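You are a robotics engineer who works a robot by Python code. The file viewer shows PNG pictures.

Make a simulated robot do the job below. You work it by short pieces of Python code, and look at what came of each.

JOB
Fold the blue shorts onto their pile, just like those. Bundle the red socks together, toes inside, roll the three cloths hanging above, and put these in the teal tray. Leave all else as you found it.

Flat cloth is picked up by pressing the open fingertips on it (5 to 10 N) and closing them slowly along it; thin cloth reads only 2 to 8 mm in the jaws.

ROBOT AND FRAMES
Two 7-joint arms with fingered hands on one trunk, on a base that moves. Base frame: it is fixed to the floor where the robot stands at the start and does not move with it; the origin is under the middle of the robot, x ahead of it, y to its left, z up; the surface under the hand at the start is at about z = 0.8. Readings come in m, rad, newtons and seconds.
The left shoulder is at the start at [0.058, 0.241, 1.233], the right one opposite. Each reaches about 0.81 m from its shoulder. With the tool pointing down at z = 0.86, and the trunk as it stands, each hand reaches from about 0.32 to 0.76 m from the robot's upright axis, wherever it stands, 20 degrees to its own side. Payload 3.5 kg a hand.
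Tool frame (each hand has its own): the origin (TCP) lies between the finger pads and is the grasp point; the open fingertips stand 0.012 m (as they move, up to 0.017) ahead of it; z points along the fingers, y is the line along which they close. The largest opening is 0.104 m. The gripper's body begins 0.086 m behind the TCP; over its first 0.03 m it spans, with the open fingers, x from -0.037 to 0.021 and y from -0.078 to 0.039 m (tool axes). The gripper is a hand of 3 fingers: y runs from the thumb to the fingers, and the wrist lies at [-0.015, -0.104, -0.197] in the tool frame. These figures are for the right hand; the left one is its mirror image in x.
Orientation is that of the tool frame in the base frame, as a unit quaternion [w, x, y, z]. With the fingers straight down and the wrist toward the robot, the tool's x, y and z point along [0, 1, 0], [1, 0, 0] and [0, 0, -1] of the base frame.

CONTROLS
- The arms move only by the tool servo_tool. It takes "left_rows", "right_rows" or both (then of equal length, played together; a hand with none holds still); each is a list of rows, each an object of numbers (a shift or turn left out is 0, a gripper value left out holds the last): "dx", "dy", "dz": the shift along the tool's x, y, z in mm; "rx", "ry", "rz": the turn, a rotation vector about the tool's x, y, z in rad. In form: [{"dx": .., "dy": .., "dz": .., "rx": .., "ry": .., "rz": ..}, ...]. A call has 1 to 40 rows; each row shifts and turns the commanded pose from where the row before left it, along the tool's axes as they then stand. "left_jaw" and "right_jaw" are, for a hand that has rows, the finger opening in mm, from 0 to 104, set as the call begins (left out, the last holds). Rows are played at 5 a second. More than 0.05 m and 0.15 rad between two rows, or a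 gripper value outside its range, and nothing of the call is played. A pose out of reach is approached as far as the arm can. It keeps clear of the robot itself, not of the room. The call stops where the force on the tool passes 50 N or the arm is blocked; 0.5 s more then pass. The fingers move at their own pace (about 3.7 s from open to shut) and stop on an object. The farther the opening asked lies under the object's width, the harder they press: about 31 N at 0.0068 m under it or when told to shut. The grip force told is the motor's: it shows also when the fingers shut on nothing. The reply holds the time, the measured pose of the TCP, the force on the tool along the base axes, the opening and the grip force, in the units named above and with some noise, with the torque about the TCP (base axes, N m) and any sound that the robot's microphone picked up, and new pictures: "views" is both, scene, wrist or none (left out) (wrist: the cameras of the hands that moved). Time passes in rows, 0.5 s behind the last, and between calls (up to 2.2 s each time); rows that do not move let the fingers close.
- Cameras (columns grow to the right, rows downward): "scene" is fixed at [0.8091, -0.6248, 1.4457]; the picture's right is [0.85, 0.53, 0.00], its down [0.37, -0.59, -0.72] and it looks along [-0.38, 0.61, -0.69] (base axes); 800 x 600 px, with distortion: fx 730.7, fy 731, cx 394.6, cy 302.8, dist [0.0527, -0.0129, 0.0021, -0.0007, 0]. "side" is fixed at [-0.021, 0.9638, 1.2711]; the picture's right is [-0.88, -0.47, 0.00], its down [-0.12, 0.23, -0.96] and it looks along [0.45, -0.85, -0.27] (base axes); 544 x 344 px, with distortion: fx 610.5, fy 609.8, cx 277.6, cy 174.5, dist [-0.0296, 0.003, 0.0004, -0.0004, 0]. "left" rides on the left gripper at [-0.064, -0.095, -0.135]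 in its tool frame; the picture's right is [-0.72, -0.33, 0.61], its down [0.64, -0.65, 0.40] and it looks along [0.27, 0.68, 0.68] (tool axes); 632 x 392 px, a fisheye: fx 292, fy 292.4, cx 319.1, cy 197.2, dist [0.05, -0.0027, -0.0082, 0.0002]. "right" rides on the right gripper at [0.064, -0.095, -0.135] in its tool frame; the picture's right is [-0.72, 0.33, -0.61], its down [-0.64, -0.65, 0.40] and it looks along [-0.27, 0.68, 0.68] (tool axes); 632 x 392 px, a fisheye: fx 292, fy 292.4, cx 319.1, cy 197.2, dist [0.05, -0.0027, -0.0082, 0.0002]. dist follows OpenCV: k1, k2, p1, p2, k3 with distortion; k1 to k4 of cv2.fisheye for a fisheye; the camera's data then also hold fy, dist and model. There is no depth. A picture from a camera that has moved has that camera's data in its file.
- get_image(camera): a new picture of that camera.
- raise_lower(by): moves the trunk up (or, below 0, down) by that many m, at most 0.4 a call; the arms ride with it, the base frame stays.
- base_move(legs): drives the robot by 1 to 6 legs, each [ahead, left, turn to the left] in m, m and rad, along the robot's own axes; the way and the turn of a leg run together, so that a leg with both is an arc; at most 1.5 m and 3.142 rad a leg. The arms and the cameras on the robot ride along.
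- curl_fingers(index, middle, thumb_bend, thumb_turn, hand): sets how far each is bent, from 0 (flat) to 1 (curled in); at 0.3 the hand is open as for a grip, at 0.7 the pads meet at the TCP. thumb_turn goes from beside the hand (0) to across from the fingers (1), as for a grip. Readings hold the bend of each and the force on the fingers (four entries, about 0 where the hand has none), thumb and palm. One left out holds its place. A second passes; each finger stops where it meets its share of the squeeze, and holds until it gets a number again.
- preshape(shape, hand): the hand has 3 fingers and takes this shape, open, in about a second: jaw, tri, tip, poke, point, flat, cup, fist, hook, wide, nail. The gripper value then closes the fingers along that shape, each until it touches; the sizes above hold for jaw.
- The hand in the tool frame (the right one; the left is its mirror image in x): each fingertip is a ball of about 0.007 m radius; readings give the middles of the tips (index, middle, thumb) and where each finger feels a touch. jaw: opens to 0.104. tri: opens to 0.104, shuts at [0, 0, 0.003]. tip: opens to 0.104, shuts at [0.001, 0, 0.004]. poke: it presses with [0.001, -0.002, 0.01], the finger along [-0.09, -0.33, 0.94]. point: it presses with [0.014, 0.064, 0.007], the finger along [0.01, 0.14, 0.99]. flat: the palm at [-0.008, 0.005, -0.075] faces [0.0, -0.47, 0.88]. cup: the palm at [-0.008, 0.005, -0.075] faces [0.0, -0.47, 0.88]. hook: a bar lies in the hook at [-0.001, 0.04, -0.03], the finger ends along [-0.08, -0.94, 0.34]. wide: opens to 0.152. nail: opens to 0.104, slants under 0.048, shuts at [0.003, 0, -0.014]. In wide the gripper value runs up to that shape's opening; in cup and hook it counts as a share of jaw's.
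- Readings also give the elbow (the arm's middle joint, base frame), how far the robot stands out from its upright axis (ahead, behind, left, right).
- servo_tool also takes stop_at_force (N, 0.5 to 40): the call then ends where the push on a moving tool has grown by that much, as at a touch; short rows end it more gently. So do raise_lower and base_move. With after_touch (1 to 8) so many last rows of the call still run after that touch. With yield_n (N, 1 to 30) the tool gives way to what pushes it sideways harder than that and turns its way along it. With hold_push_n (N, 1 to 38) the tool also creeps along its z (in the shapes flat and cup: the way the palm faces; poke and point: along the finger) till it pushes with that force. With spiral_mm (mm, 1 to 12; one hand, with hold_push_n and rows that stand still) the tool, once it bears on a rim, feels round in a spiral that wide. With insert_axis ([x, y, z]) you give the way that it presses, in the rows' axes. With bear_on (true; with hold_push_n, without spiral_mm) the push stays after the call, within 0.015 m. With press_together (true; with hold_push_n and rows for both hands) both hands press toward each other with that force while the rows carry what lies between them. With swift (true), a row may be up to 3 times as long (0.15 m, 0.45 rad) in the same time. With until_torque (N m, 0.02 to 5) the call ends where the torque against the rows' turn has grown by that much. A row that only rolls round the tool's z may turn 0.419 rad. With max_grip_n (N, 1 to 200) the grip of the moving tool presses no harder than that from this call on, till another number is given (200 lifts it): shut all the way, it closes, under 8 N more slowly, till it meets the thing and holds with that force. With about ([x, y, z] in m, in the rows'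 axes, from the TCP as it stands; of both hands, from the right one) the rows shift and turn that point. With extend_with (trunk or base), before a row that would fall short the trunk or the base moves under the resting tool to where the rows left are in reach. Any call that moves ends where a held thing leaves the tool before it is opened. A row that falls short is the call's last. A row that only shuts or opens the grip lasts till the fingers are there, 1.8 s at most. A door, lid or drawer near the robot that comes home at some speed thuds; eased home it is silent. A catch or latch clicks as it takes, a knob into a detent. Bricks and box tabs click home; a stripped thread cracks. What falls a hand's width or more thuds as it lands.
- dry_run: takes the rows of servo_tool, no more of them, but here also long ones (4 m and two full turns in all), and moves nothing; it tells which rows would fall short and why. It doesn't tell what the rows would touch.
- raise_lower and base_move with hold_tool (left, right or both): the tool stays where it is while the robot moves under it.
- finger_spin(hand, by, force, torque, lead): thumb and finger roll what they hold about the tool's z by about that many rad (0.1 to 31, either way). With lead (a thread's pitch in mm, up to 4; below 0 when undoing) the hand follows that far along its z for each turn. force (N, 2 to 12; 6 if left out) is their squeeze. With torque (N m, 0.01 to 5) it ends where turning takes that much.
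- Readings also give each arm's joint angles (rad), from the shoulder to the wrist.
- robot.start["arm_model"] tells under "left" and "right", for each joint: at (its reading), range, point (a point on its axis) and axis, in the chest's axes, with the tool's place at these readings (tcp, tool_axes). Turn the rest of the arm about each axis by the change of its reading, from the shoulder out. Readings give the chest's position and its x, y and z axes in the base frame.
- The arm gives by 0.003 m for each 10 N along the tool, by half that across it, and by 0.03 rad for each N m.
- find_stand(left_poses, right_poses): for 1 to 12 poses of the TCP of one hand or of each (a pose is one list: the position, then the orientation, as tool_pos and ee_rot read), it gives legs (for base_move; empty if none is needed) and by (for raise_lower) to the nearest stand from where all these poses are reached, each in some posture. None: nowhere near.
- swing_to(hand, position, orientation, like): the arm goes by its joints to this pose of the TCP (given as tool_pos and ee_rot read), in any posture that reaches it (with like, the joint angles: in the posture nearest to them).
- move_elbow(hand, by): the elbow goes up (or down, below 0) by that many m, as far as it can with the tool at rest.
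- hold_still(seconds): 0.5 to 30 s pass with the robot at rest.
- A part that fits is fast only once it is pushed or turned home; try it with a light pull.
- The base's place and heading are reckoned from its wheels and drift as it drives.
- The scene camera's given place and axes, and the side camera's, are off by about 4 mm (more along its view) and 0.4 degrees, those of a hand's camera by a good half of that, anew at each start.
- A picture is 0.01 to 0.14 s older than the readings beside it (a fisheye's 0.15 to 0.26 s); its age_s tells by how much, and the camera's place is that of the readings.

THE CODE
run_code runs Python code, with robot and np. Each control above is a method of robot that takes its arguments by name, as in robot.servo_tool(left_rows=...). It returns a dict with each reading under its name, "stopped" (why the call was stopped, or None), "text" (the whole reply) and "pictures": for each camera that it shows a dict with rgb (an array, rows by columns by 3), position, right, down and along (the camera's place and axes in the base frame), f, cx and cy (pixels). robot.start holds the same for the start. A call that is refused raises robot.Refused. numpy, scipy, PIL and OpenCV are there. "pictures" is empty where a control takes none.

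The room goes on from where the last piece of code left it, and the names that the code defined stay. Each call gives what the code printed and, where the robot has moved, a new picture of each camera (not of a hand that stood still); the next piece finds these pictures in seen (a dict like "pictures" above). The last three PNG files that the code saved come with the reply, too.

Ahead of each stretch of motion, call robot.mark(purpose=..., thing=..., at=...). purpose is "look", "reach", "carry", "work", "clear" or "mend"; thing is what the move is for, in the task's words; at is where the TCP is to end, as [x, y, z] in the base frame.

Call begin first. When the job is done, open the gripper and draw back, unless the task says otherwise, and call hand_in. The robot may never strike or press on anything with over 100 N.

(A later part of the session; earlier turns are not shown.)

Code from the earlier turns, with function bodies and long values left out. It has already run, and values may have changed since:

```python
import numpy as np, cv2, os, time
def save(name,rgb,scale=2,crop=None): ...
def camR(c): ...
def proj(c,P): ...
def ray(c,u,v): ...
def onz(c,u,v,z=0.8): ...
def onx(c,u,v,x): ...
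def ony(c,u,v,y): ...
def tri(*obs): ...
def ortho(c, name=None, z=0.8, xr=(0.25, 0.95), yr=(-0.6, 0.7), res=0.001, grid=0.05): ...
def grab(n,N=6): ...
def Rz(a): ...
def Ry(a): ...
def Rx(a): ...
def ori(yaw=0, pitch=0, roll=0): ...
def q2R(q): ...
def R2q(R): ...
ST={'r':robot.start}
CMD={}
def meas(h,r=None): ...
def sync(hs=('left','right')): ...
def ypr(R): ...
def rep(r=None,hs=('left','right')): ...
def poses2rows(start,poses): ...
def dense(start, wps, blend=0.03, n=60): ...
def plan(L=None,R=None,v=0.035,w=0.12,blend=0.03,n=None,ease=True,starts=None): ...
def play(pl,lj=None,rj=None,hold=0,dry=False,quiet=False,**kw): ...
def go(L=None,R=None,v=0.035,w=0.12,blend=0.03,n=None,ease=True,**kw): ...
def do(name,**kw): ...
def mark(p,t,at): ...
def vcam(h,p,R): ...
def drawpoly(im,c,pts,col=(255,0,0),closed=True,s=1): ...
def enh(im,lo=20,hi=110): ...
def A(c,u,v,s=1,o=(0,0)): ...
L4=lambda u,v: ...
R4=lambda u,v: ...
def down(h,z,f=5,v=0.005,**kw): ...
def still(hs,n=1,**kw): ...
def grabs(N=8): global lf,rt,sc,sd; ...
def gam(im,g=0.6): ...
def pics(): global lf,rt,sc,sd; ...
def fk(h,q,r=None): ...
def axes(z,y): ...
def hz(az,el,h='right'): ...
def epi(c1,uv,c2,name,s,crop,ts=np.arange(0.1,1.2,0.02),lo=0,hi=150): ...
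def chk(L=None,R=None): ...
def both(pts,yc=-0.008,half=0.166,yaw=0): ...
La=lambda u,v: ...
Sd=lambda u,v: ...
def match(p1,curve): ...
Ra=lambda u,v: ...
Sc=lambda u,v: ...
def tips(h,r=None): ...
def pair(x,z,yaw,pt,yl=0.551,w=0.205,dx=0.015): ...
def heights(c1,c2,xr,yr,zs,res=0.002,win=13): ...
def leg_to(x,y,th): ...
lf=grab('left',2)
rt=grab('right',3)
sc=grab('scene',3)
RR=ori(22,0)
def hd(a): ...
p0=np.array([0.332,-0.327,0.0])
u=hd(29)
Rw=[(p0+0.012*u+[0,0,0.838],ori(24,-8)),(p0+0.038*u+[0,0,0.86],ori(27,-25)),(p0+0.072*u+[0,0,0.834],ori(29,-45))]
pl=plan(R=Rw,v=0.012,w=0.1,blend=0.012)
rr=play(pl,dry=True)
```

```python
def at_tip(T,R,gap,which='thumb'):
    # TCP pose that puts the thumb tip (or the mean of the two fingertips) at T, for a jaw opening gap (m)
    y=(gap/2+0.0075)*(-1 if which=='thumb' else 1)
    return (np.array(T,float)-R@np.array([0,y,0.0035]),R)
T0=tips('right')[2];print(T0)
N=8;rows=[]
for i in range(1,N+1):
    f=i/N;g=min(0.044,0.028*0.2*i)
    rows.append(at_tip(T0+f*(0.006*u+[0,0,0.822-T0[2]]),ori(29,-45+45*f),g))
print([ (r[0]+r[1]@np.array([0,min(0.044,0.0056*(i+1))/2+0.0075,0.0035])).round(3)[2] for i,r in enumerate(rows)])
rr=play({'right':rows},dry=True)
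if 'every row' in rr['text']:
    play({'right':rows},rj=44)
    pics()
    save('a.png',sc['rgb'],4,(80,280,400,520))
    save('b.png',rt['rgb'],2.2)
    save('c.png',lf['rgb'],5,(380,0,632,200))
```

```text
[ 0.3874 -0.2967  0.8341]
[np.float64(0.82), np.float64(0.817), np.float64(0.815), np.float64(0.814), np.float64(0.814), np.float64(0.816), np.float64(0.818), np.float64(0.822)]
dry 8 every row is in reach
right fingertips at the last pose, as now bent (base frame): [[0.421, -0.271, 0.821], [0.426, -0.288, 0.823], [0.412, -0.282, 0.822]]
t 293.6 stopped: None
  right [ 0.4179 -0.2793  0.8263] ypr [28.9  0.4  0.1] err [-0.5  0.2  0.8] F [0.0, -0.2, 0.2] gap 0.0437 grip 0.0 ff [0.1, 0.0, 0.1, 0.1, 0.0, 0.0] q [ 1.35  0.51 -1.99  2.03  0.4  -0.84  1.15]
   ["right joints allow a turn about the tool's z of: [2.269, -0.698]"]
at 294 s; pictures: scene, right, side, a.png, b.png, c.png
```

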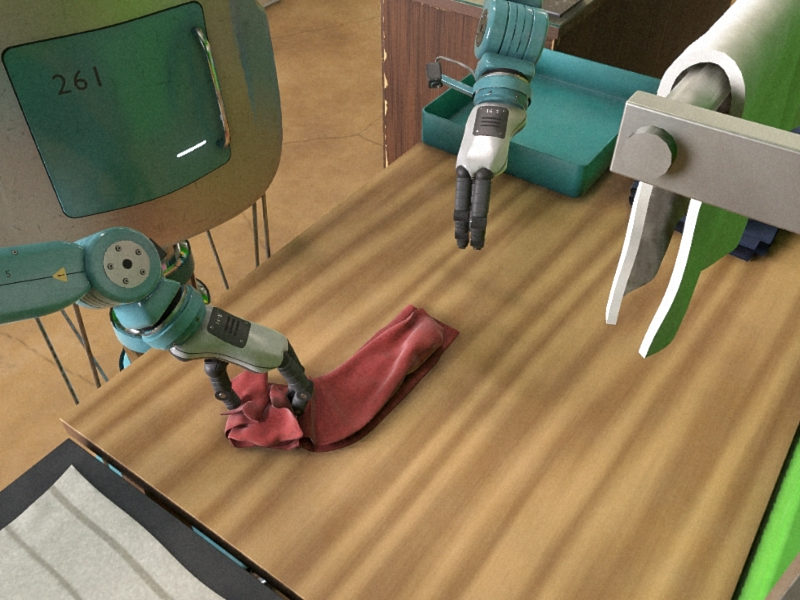

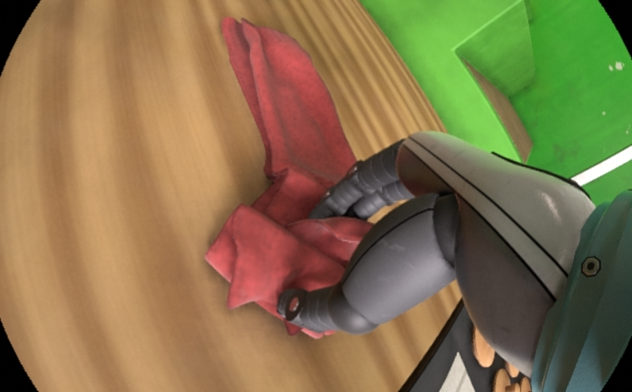

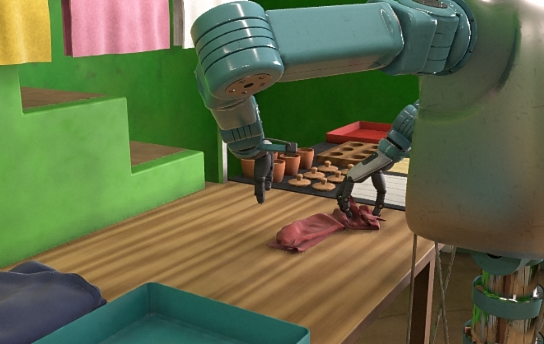

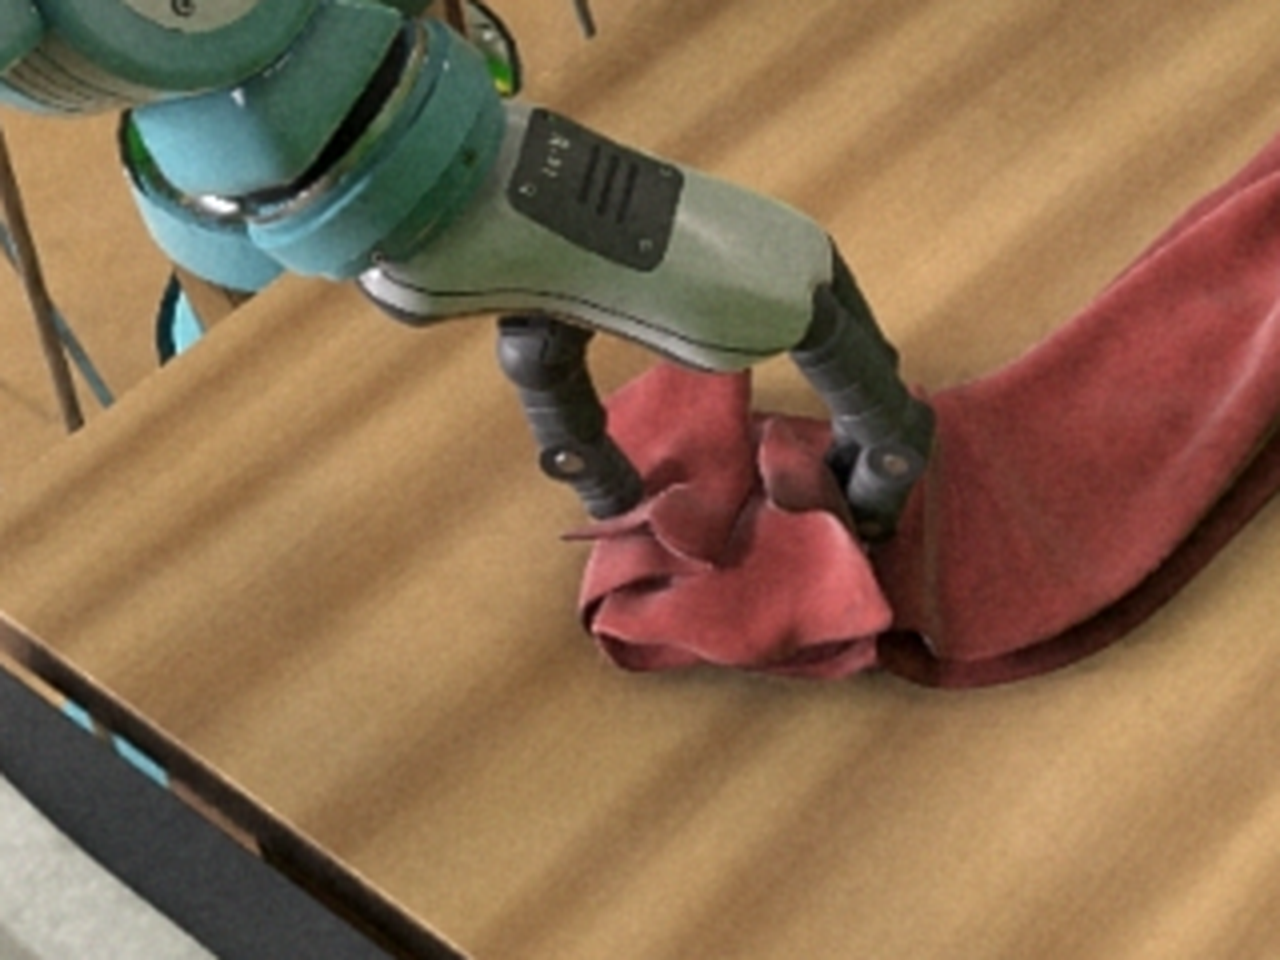

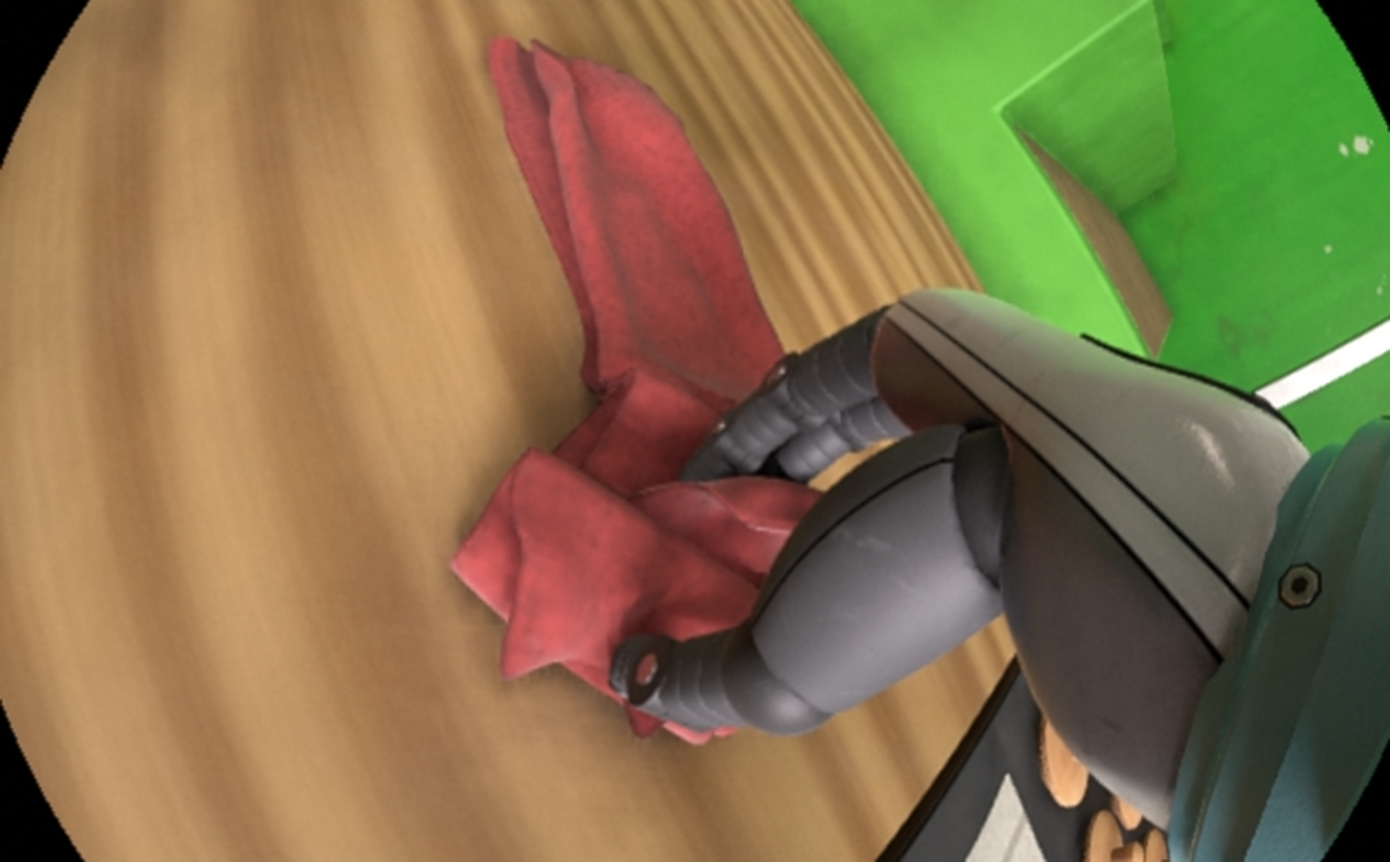

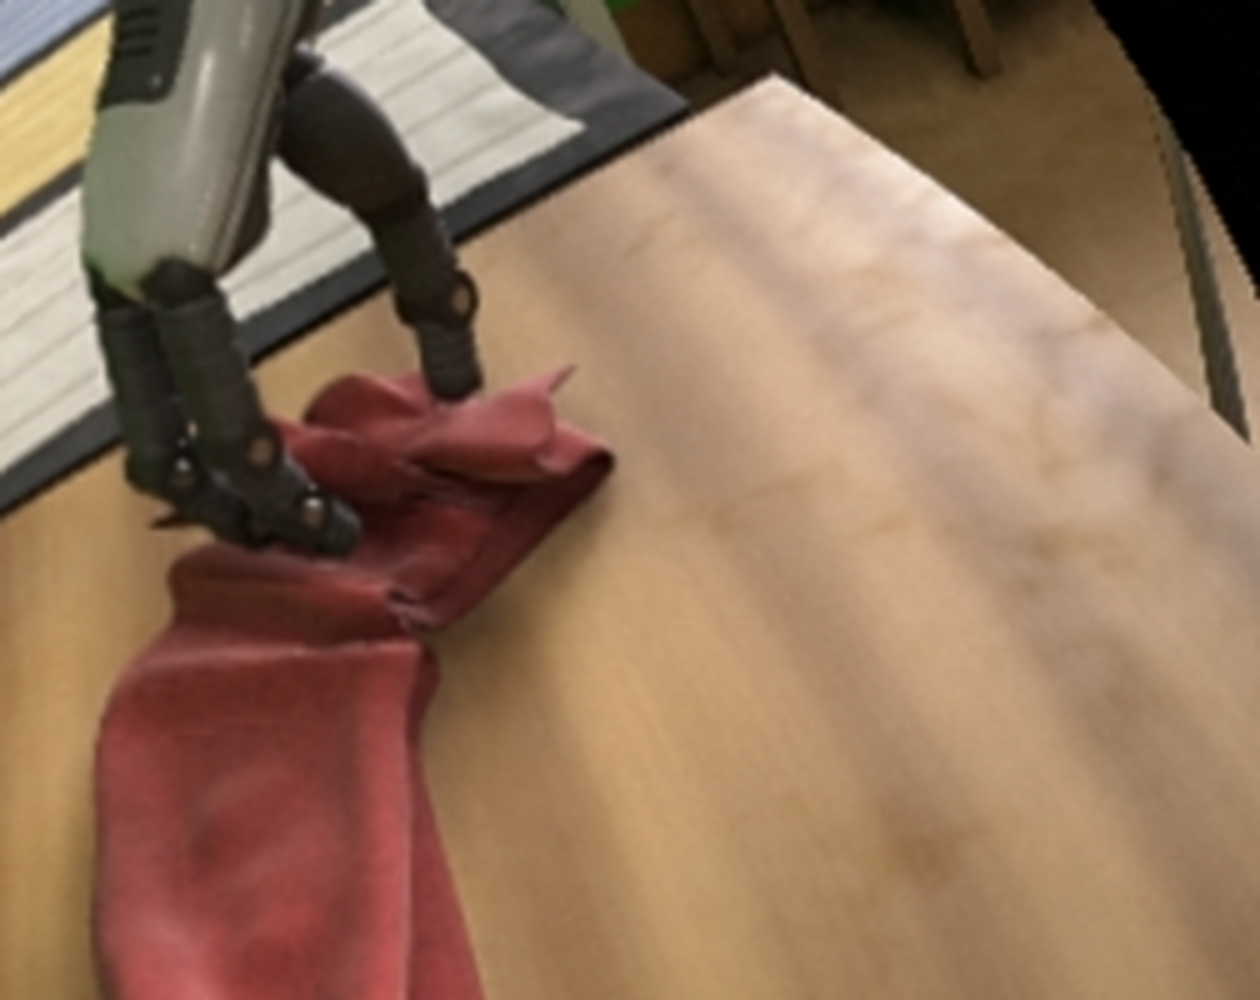

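```python
import inspect
pics()
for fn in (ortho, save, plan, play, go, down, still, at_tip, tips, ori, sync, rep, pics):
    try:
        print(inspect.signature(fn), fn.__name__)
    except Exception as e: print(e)
save('a.png', sc['rgb'],1.5)
save('b.png', lf['rgb'],2)
save('c.png', rt['rgb'],2)
print(tips('right'))
```

```text
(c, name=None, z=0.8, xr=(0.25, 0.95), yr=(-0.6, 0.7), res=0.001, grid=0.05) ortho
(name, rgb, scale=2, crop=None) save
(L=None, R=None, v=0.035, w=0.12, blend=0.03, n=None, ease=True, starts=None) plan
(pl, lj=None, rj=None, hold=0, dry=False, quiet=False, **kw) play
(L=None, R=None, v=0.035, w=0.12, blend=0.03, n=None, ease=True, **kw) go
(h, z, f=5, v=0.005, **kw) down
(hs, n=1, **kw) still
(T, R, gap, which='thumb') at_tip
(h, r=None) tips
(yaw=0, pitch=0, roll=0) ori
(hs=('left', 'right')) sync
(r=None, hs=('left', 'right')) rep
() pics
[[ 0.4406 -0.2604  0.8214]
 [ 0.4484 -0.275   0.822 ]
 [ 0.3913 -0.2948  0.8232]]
at 294 s; pictures: a.png, b.png, c.png
```

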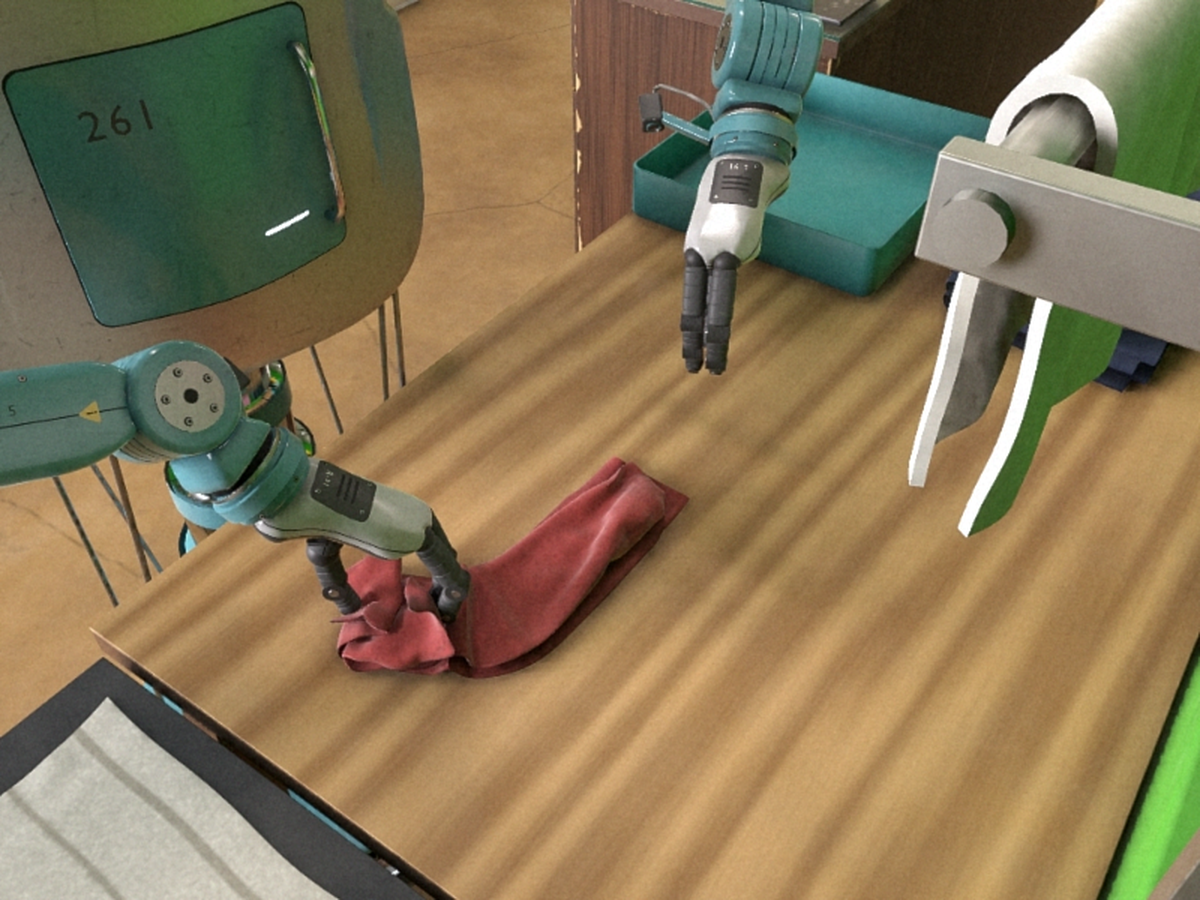

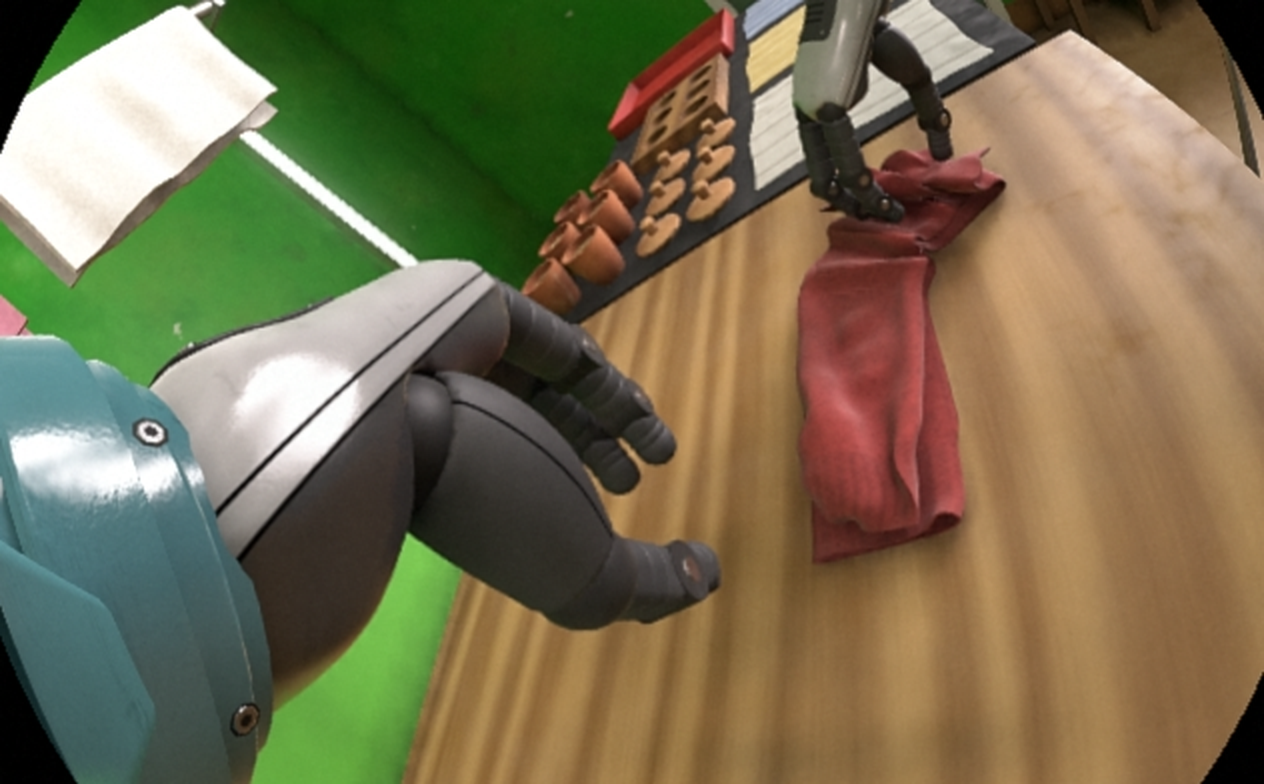

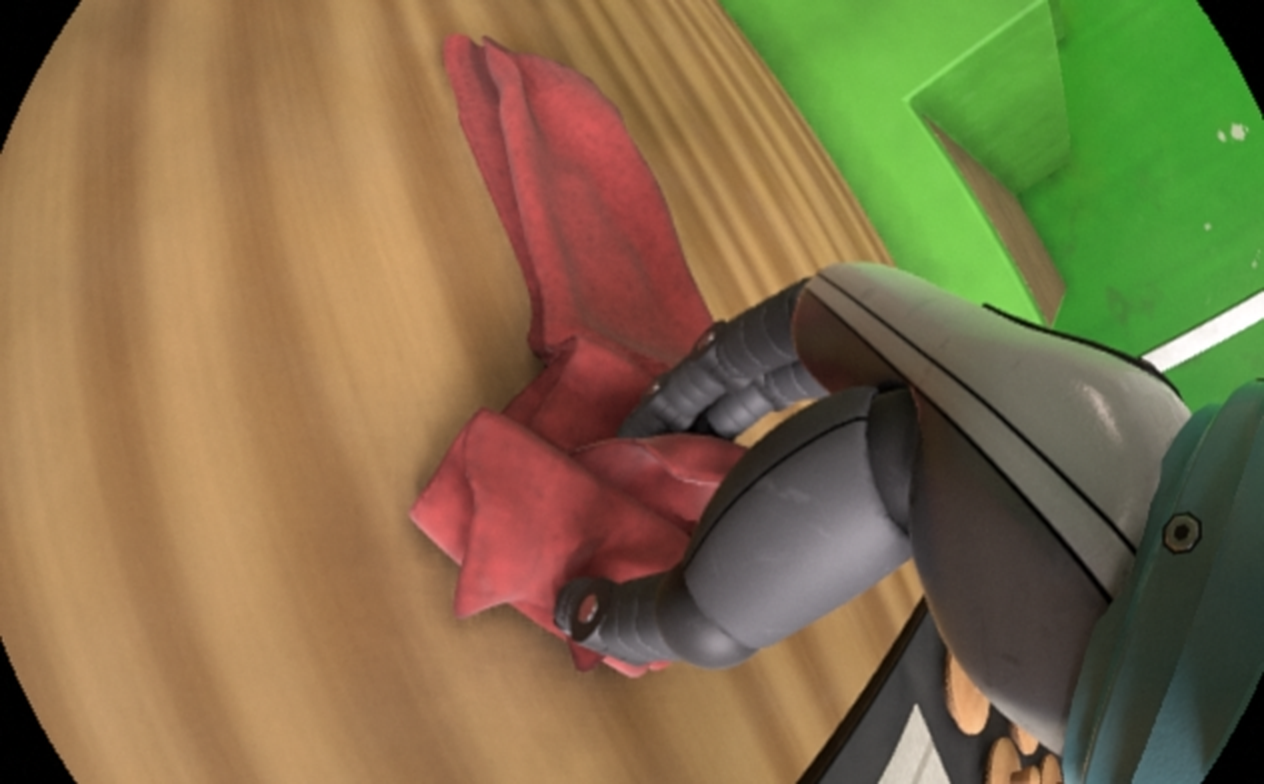

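```python
save('a.png', enh(sc['rgb'][330:480,190:400],1,99) if False else sc['rgb'],6,(200,330,380,470))
ortho(sc,'o1.png',z=0.812,xr=(0.33,0.58),yr=(-0.38,-0.02),res=0.0004,grid=0.02)
ortho(rt,'o2.png',z=0.812,xr=(0.33,0.58),yr=(-0.38,-0.02),res=0.0004,grid=0.02)
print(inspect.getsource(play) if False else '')
```

```text
at 294 s; pictures: a.png, o1.png, o2.png
```

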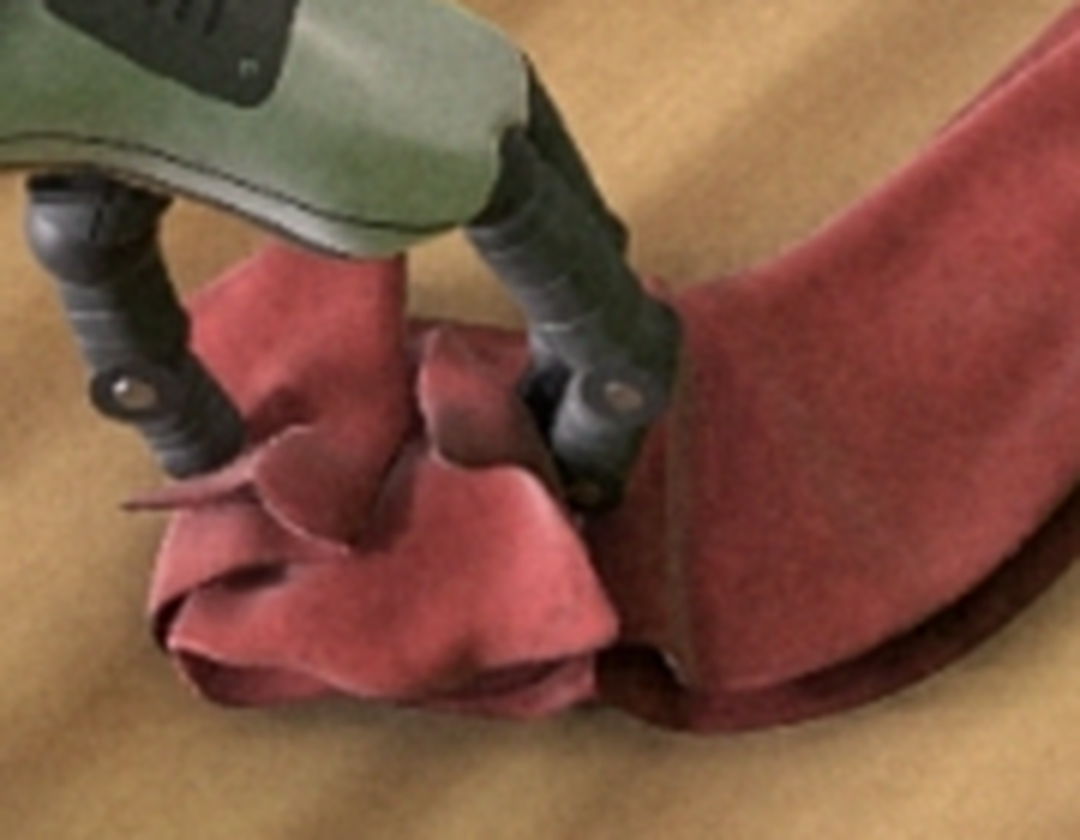

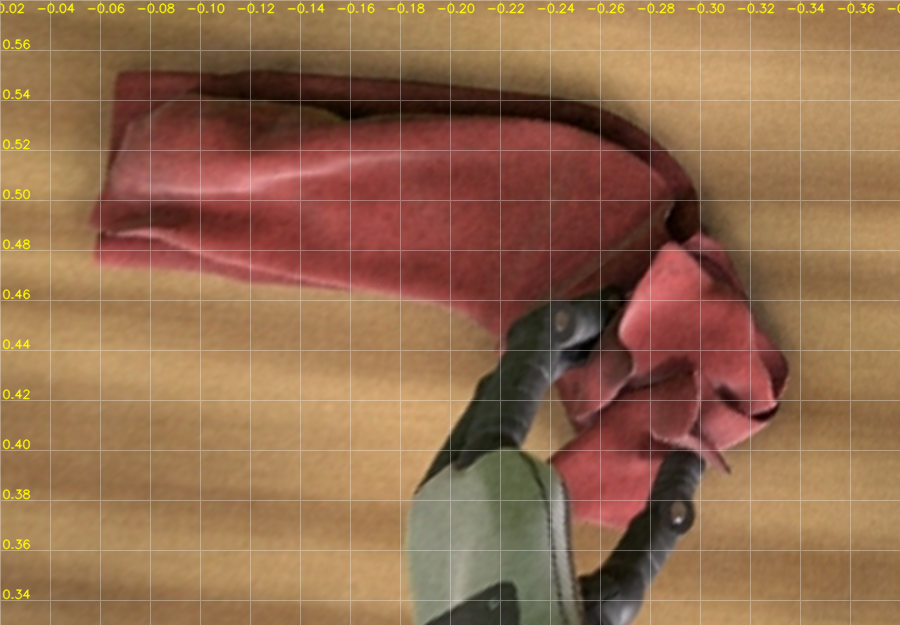

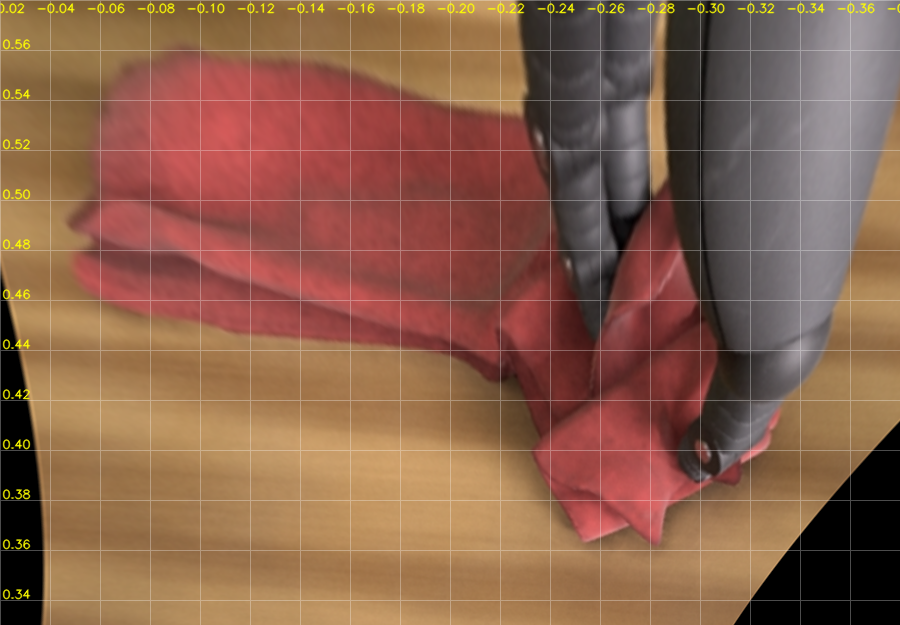

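```python
u=hd(33); F0=np.array([0.390,-0.294,0.0])
Z=np.array([0,0,1.0])
R1=ori(33,15)
T=F0-0.018*u+Z*0.8095
pg=at_tip(T,R1,0.052,'thumb')
print(pg, CMD['right'][0])
p0=CMD['right'][0]
mark('reach','red socks',pg)
pl=plan(R=[(p0+np.array([0,0,0.022])-0.003*u,ori(31,6)),(pg+Z*0.03,R1),(pg+Z*0.004,R1)],v=0.014,w=0.08,blend=0.012)
rr=play(pl,rj=37,dry=True); print(rr['text'][:200])
r=play(pl,rj=37)
print(tips('right'))
pics()
save('a.png', sc['rgb'],6,(200,330,380,470))
save('b.png', lf['rgb'],4,(380,0,560,200))
```

```text
(array([ 0.4013, -0.2867,  0.8216]), array([[-0.5446,  0.8101,  0.2171],
       [ 0.8387,  0.5261,  0.141 ],
       [ 0.    ,  0.2588, -0.9659]])) [ 0.4184 -0.2795  0.8255]
Traceback (most recent call last):
  File "code120", line 8, in <module>
    mark('reach','red socks',pg)
    ~~~~^^^^^^^^^^^^^^^^^^^^^^^^
  File "code4", line 94, in mark
    def mark(p,t,at): robot.mark(purpose=p,thing=t,at=[round(float(x),3) for x in at])
                                                             ~~~~~^^^
TypeError: only length-1 arrays can be converted to Python scalars
at 294 s; pictures: none, as the robot has not moved
```

```python
pg=at_tip(T,R1,0.052,'thumb')[0]
mark('reach','red socks',pg)
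pl=plan(R=[(p0+np.array([0,0,0.022])-0.003*u,ori(31,6)),(pg+Z*0.028,R1),(pg+Z*0.002,R1)],v=0.014,w=0.08,blend=0.012)
rr=play(pl,rj=37,dry=True); print(rr['text'][:200])
r=play(pl,rj=37)
print(tips('right'))
pics()
save('a.png', sc['rgb'],6,(200,330,380,470))
save('b.png', lf['rgb'],4,(380,0,560,200))
```

```text
dry 7 every row is in reach
right fingertips at the last pose, as now bent (base frame): [[0.422, -0.266, 0.826], [0.431, -0.28, 0.827], [0.377, -0.303, 0.812]]
every row is in reach
right fingertips at the last pose, as now bent (base frame): [[0.422, -0.266, 0.826], [0.431, -0.28, 0.827], [0.377, -0.303, 0.812]]
t 295.4 stopped: None
  right [ 0.401  -0.2872  0.8238] ypr [32.9 15.1 -0.1] err [-0.3 -0.5  0.2] F [-0.4, 0.3, 0.4] gap 0.0377 grip 0.1 ff [0.1, 0.0, 0.0, 0.0, 0.0, 0.0] q [ 1.13  0.72 -1.92  2.1  -0.09 -0.65  1.23]
   ["right joints allow a turn about the tool's z of: [2.094, -5.236]"]
[[ 0.4192 -0.2687  0.8266]
 [ 0.4287 -0.2821  0.8275]
 [ 0.3807 -0.3008  0.8137]]
at 296 s; pictures: scene, right, side, a.png, b.png
```

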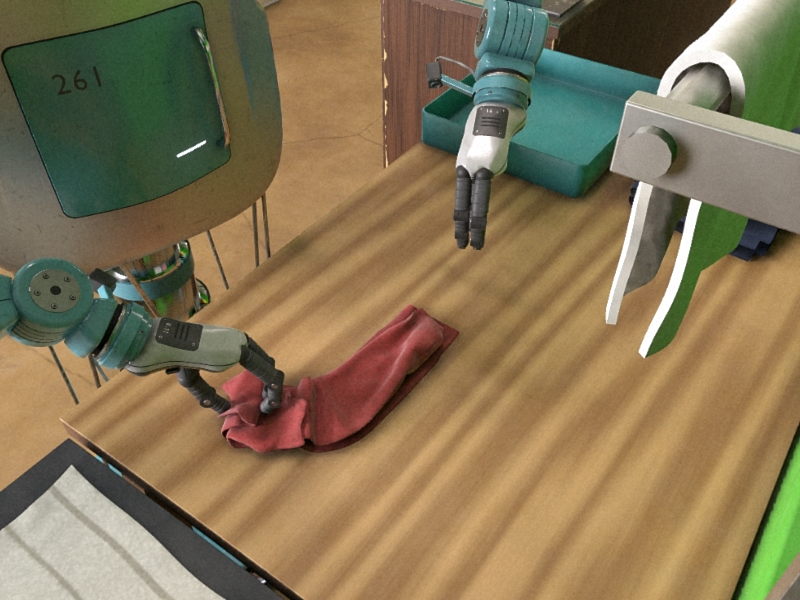

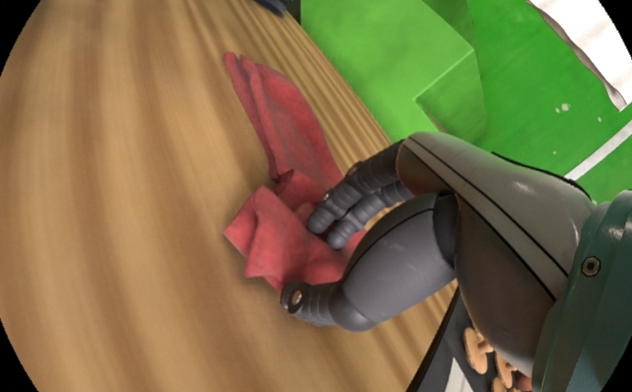

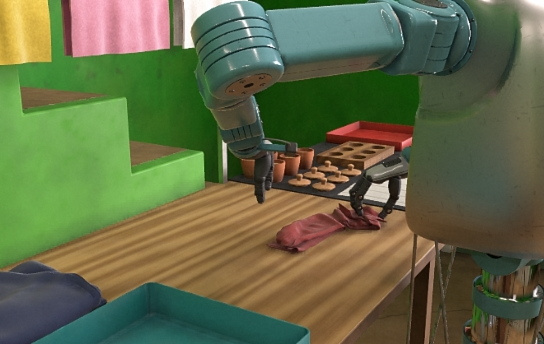

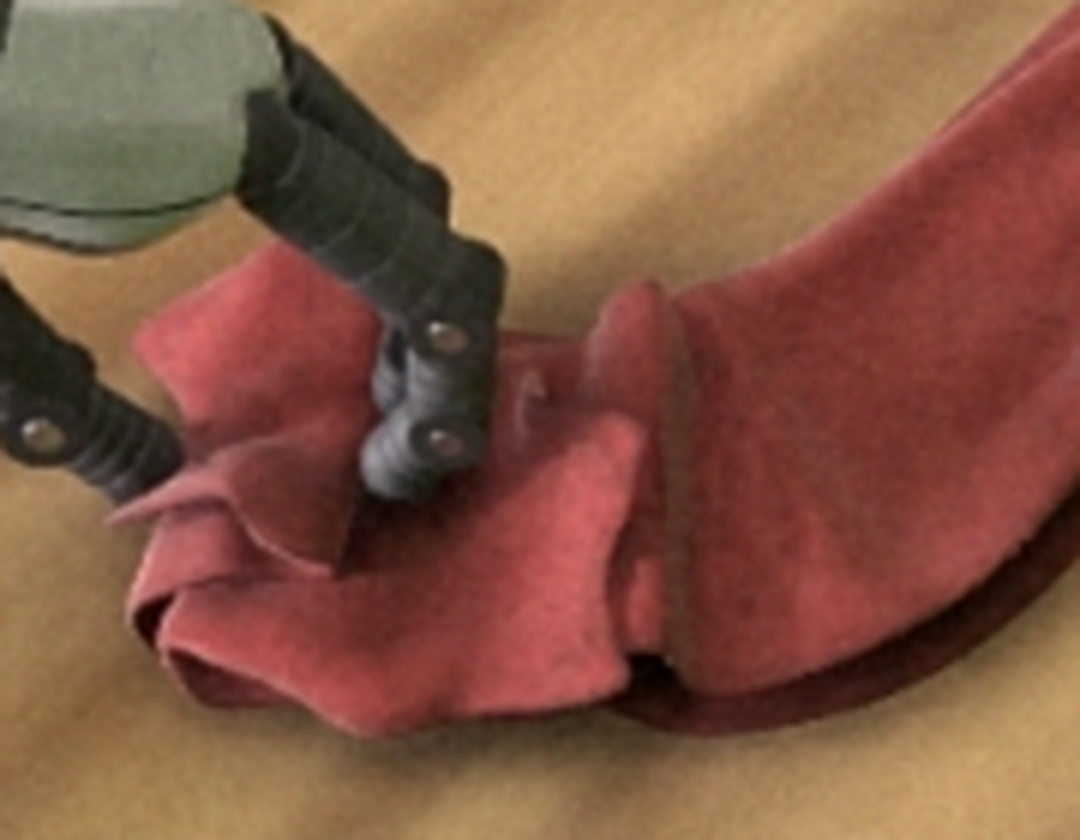

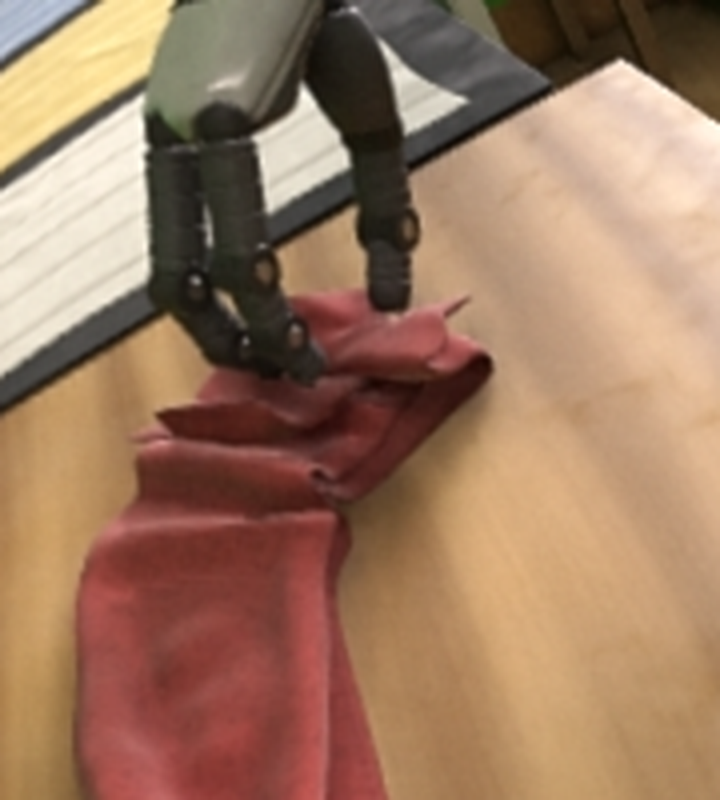

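```python
R1=ori(33,8)
T=F0-0.016*u+Z*0.8095
pg=at_tip(T,R1,0.049,'thumb')[0]
r=play(plan(R=[(pg,R1)],v=0.005,w=0.06),quiet=True)
r=still('right',3,hold_push_n=6)
print(tips('right'))
r=still('right',9,rj=0,hold_push_n=6)
print(tips('right'))
print(r['text'][-900:])
pics()
save('a.png', sc['rgb'],6,(200,330,380,470))
save('b.png', lf['rgb'],4,(380,0,560,200))
```

```text
t 297.9 stopped: None
  right [ 0.4031 -0.2853  0.8155] ypr [32.9  8.2 -0.1] err [ 0.4  0.4 -1.9] F [-0.8, -1.1, 7.8] gap 0.0389 grip 0.0 ff [0.0, 0.0, 0.0, 0.0, 7.0, 0.0] q [ 1.23  0.63 -1.98  2.07  0.12 -0.71  1.17]
   ["right joints allow a turn about the tool's z of: [1.92, -5.411]"]
[[ 0.4214 -0.2667  0.8152]
 [ 0.431  -0.2801  0.8161]
 [ 0.3819 -0.2995  0.8084]]
t 301.2 stopped: None
  right [ 0.4038 -0.2854  0.8156] ypr [32.9  8.5 -0.1] err [ 0.7 -0.1  0.1] F [0.6, -0.2, 6.3] gap 0.0 grip 31.2 ff [0.0, 0.0, 0.0, 0.0, 0.0, 0.1] q [ 1.23  0.64 -1.97  2.07  0.11 -0.71  1.17]
   ["right joints allow a turn about the tool's z of: [1.92, -5.411]"]
[[ 0.4064 -0.2766  0.8103]
 [ 0.416  -0.2886  0.813 ]
 [ 0.3952 -0.2906  0.81  ]]
ft_elbow: [0.363, 0.34, 1.222]
right_tool_pos: [0.4038, -0.2854, 0.8156]
right_ee_rot: [0.036, 0.477, 0.876, 0.065]
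right_ft_force: [0.6, -0.2, 6.3]
right_mean force: [0.65, 0.11, 5.69]
right_moment: [0.03, -0.05, -0.04]
right_finger_gap: 0.0
right_finger_force: 31.2
right_shape: jaw
right_bend: [0.69, 0.69, 0.69, 1.0]
right_finger forces: [0.0, 0.0, 0.0, 0.0, 0.0, 0.1]
right_fingertips: [[0.006, 0.0061, 0.0063], [-0.0093, 0.008, 0.0038], [0.0003, -0.0108, 0.004]]
right_joint angles: [1.229, 0.637, -1.972, 2.066, 0.112, -0.71, 1.173]
right_elbow: [0.204, -0.606, 1.111]
right joints allow a turn about the tool's z of: [1.92, -5.411]
trunk travel left (down, up): [-0.329, 0.425]
robot x, y, heading: [0.0805, -0.132, -0.368]
stands out: [0.43, 0.24, 0.61, 0.47]
chest position: [0.1148, -0.1446, 1.2347]
chest axes: [[0.929, -0.3547, -0.1053], [0.3566, 0.9342, 0.0], [0.0984, -0.0375, 0.9944]]
at 301 s; pictures: scene, right, side, a.png, b.png
```

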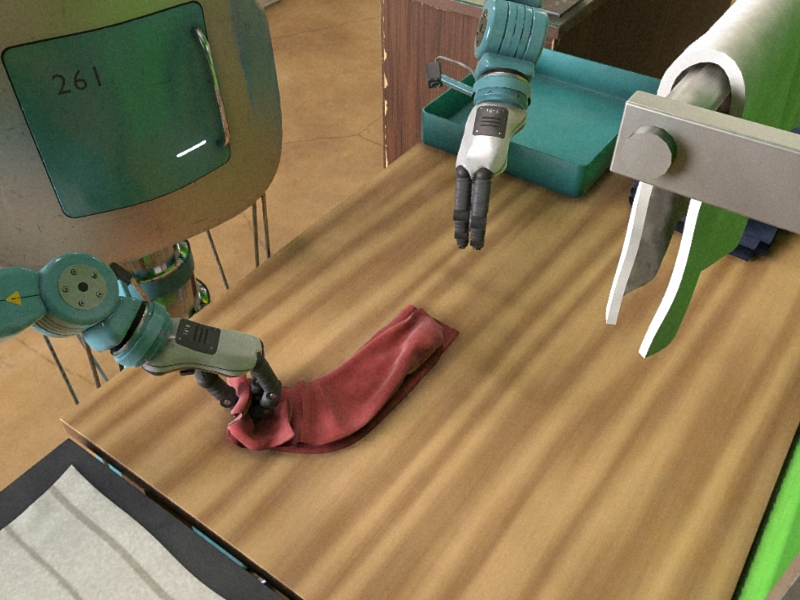

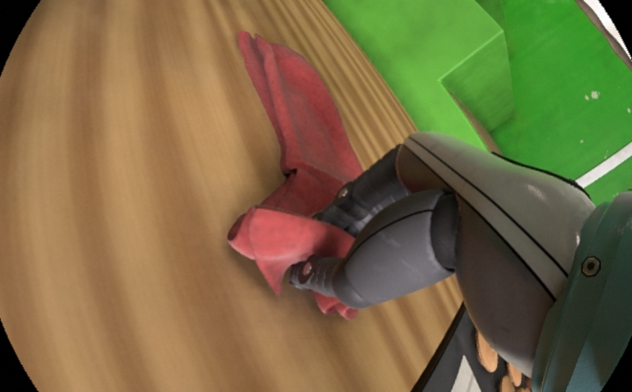

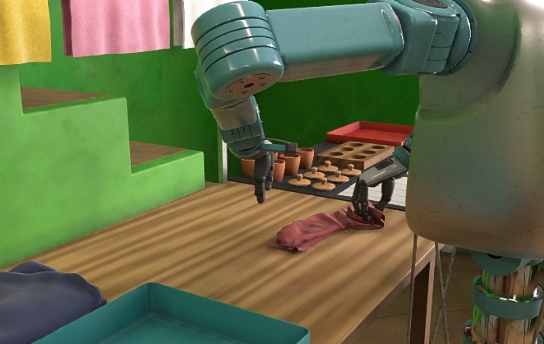

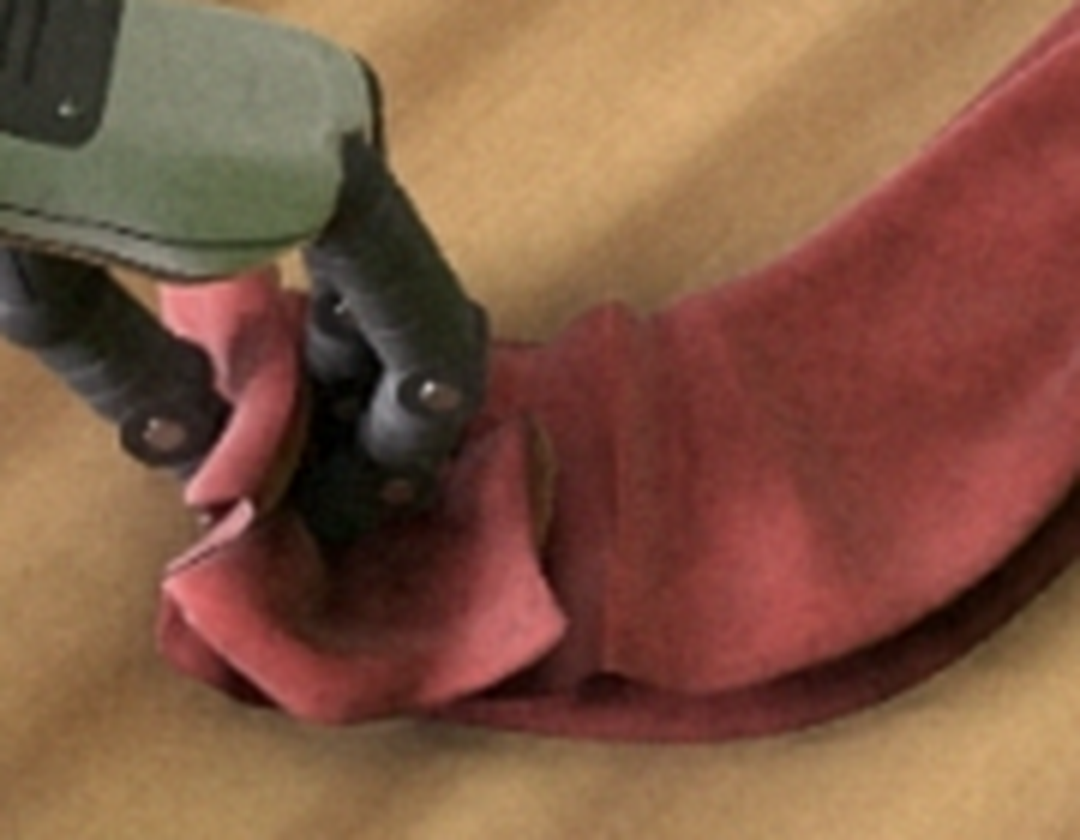

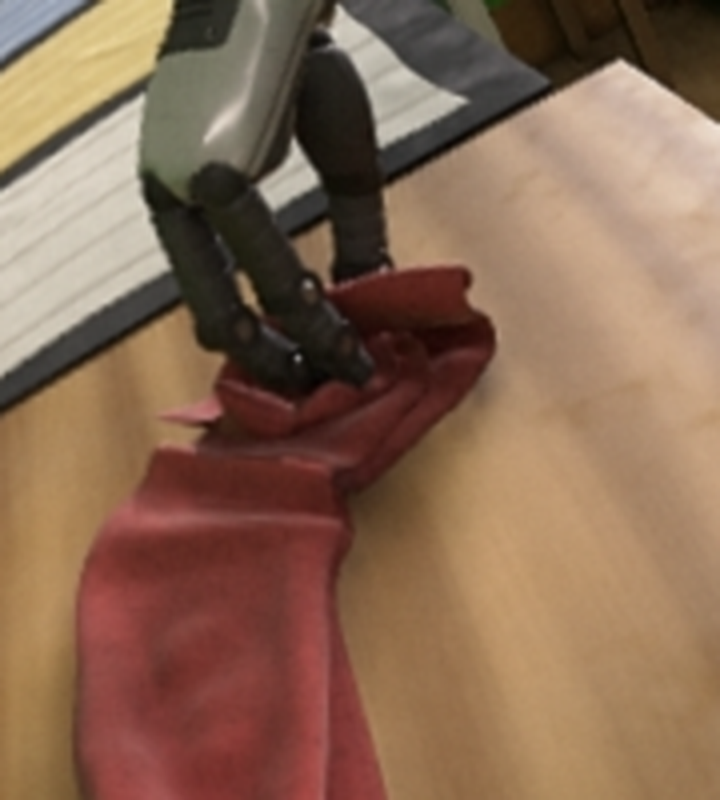

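```python
def flip_arc(h,yaw0,yaw1,span,height,zend,p0,p1,n=10,lead=0.6,head=None,back=0.0):
    P=CMD[h][0].copy(); z0=P[2]
    uu=hd((yaw0+yaw1)/2 if head is None else head)
    W=[]
    for k in range(1,n+1):
        s=k/n; a=np.pi*s
        x=span*(1-np.cos(a))/2
        z=z0+(zend-z0)*s+(height-(zend-z0)/2)*np.sin(a)
        f=min(1,s/lead); f=f*f*(3-2*f)
        W.append((np.array([P[0],P[1],0])+uu*x+Z*z,ori(yaw0+(yaw1-yaw0)*f,p0+(p1-p0)*f)))
    return W
W=flip_arc('right',33,38,0.088,0.038,0.826,8,-45,n=11,lead=0.9,head=33)
for p,R in W: print(p,ypr(R))
mark('work','red socks',W[-1][0])
rr=play({'right':W},dry=True); print(rr['text'][:300])
if 'every row' in rr['text']:
    r=play({'right':W})
    print(tips('right'))
    pics()
    save('a.png', sc['rgb'],6,(220,310,400,470))
    save('b.png', lf['rgb'],4,(380,0,560,200))
```

```text
[ 0.4053 -0.2844  0.8258] [33.1  6.5  0. ]
[ 0.4097 -0.2816  0.8352] [33.5  2.4  0. ]
[ 0.4165 -0.2771  0.8432] [34.1 -3.7  0. ]
[ 0.4254 -0.2714  0.8492] [ 34.8 -11.    0. ]
[ 0.4354 -0.2648  0.8528] [ 35.5 -18.9   0. ]
[ 0.446  -0.258   0.8537] [ 36.3 -26.8   0. ]
[ 0.456  -0.2515  0.8521] [ 37. -34.   0.]
[ 0.4649 -0.2457  0.848 ] [ 37.5 -39.9   0. ]
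[ 0.4717 -0.2413  0.8418] [ 37.9 -43.8   0. ]
[ 0.4761 -0.2384  0.8343] [ 38. -45.   0.]
[ 0.4776 -0.2375  0.826 ] [ 38. -45.   0.]
dry 11 every row is in reach
right fingertips at the last pose, as now bent (base frame): [[0.474, -0.232, 0.815], [0.485, -0.243, 0.814], [0.469, -0.244, 0.828]]
every row is in reach
right fingertips at the last pose, as now bent (base frame): [[0.474, -0.232, 0.815], [0.485, -0.243, 0.814], [0.469, -0.244, 0.828]]
t 303.8 stopped: None
  right [ 0.4763 -0.2375  0.8234] ypr [ 38.1 -45.3   0.1] err [-1.3 -0.  -2.6] F [-1.5, 0.0, 4.1] gap 0.0 grip 31.7 ff [0.0, 0.1, 0.0, 0.1, 0.1, 0.0] q [ 1.37 -0.27 -1.88  0.82  1.52 -1.35  0.12]
   ["right joints allow a turn about the tool's z of: [0.698, -0.349]"]
[[ 0.4727 -0.2325  0.817 ]
 [ 0.4834 -0.2431  0.8166]
 [ 0.4671 -0.2446  0.8293]]
at 304 s; pictures: scene, right, side, a.png, b.png
```

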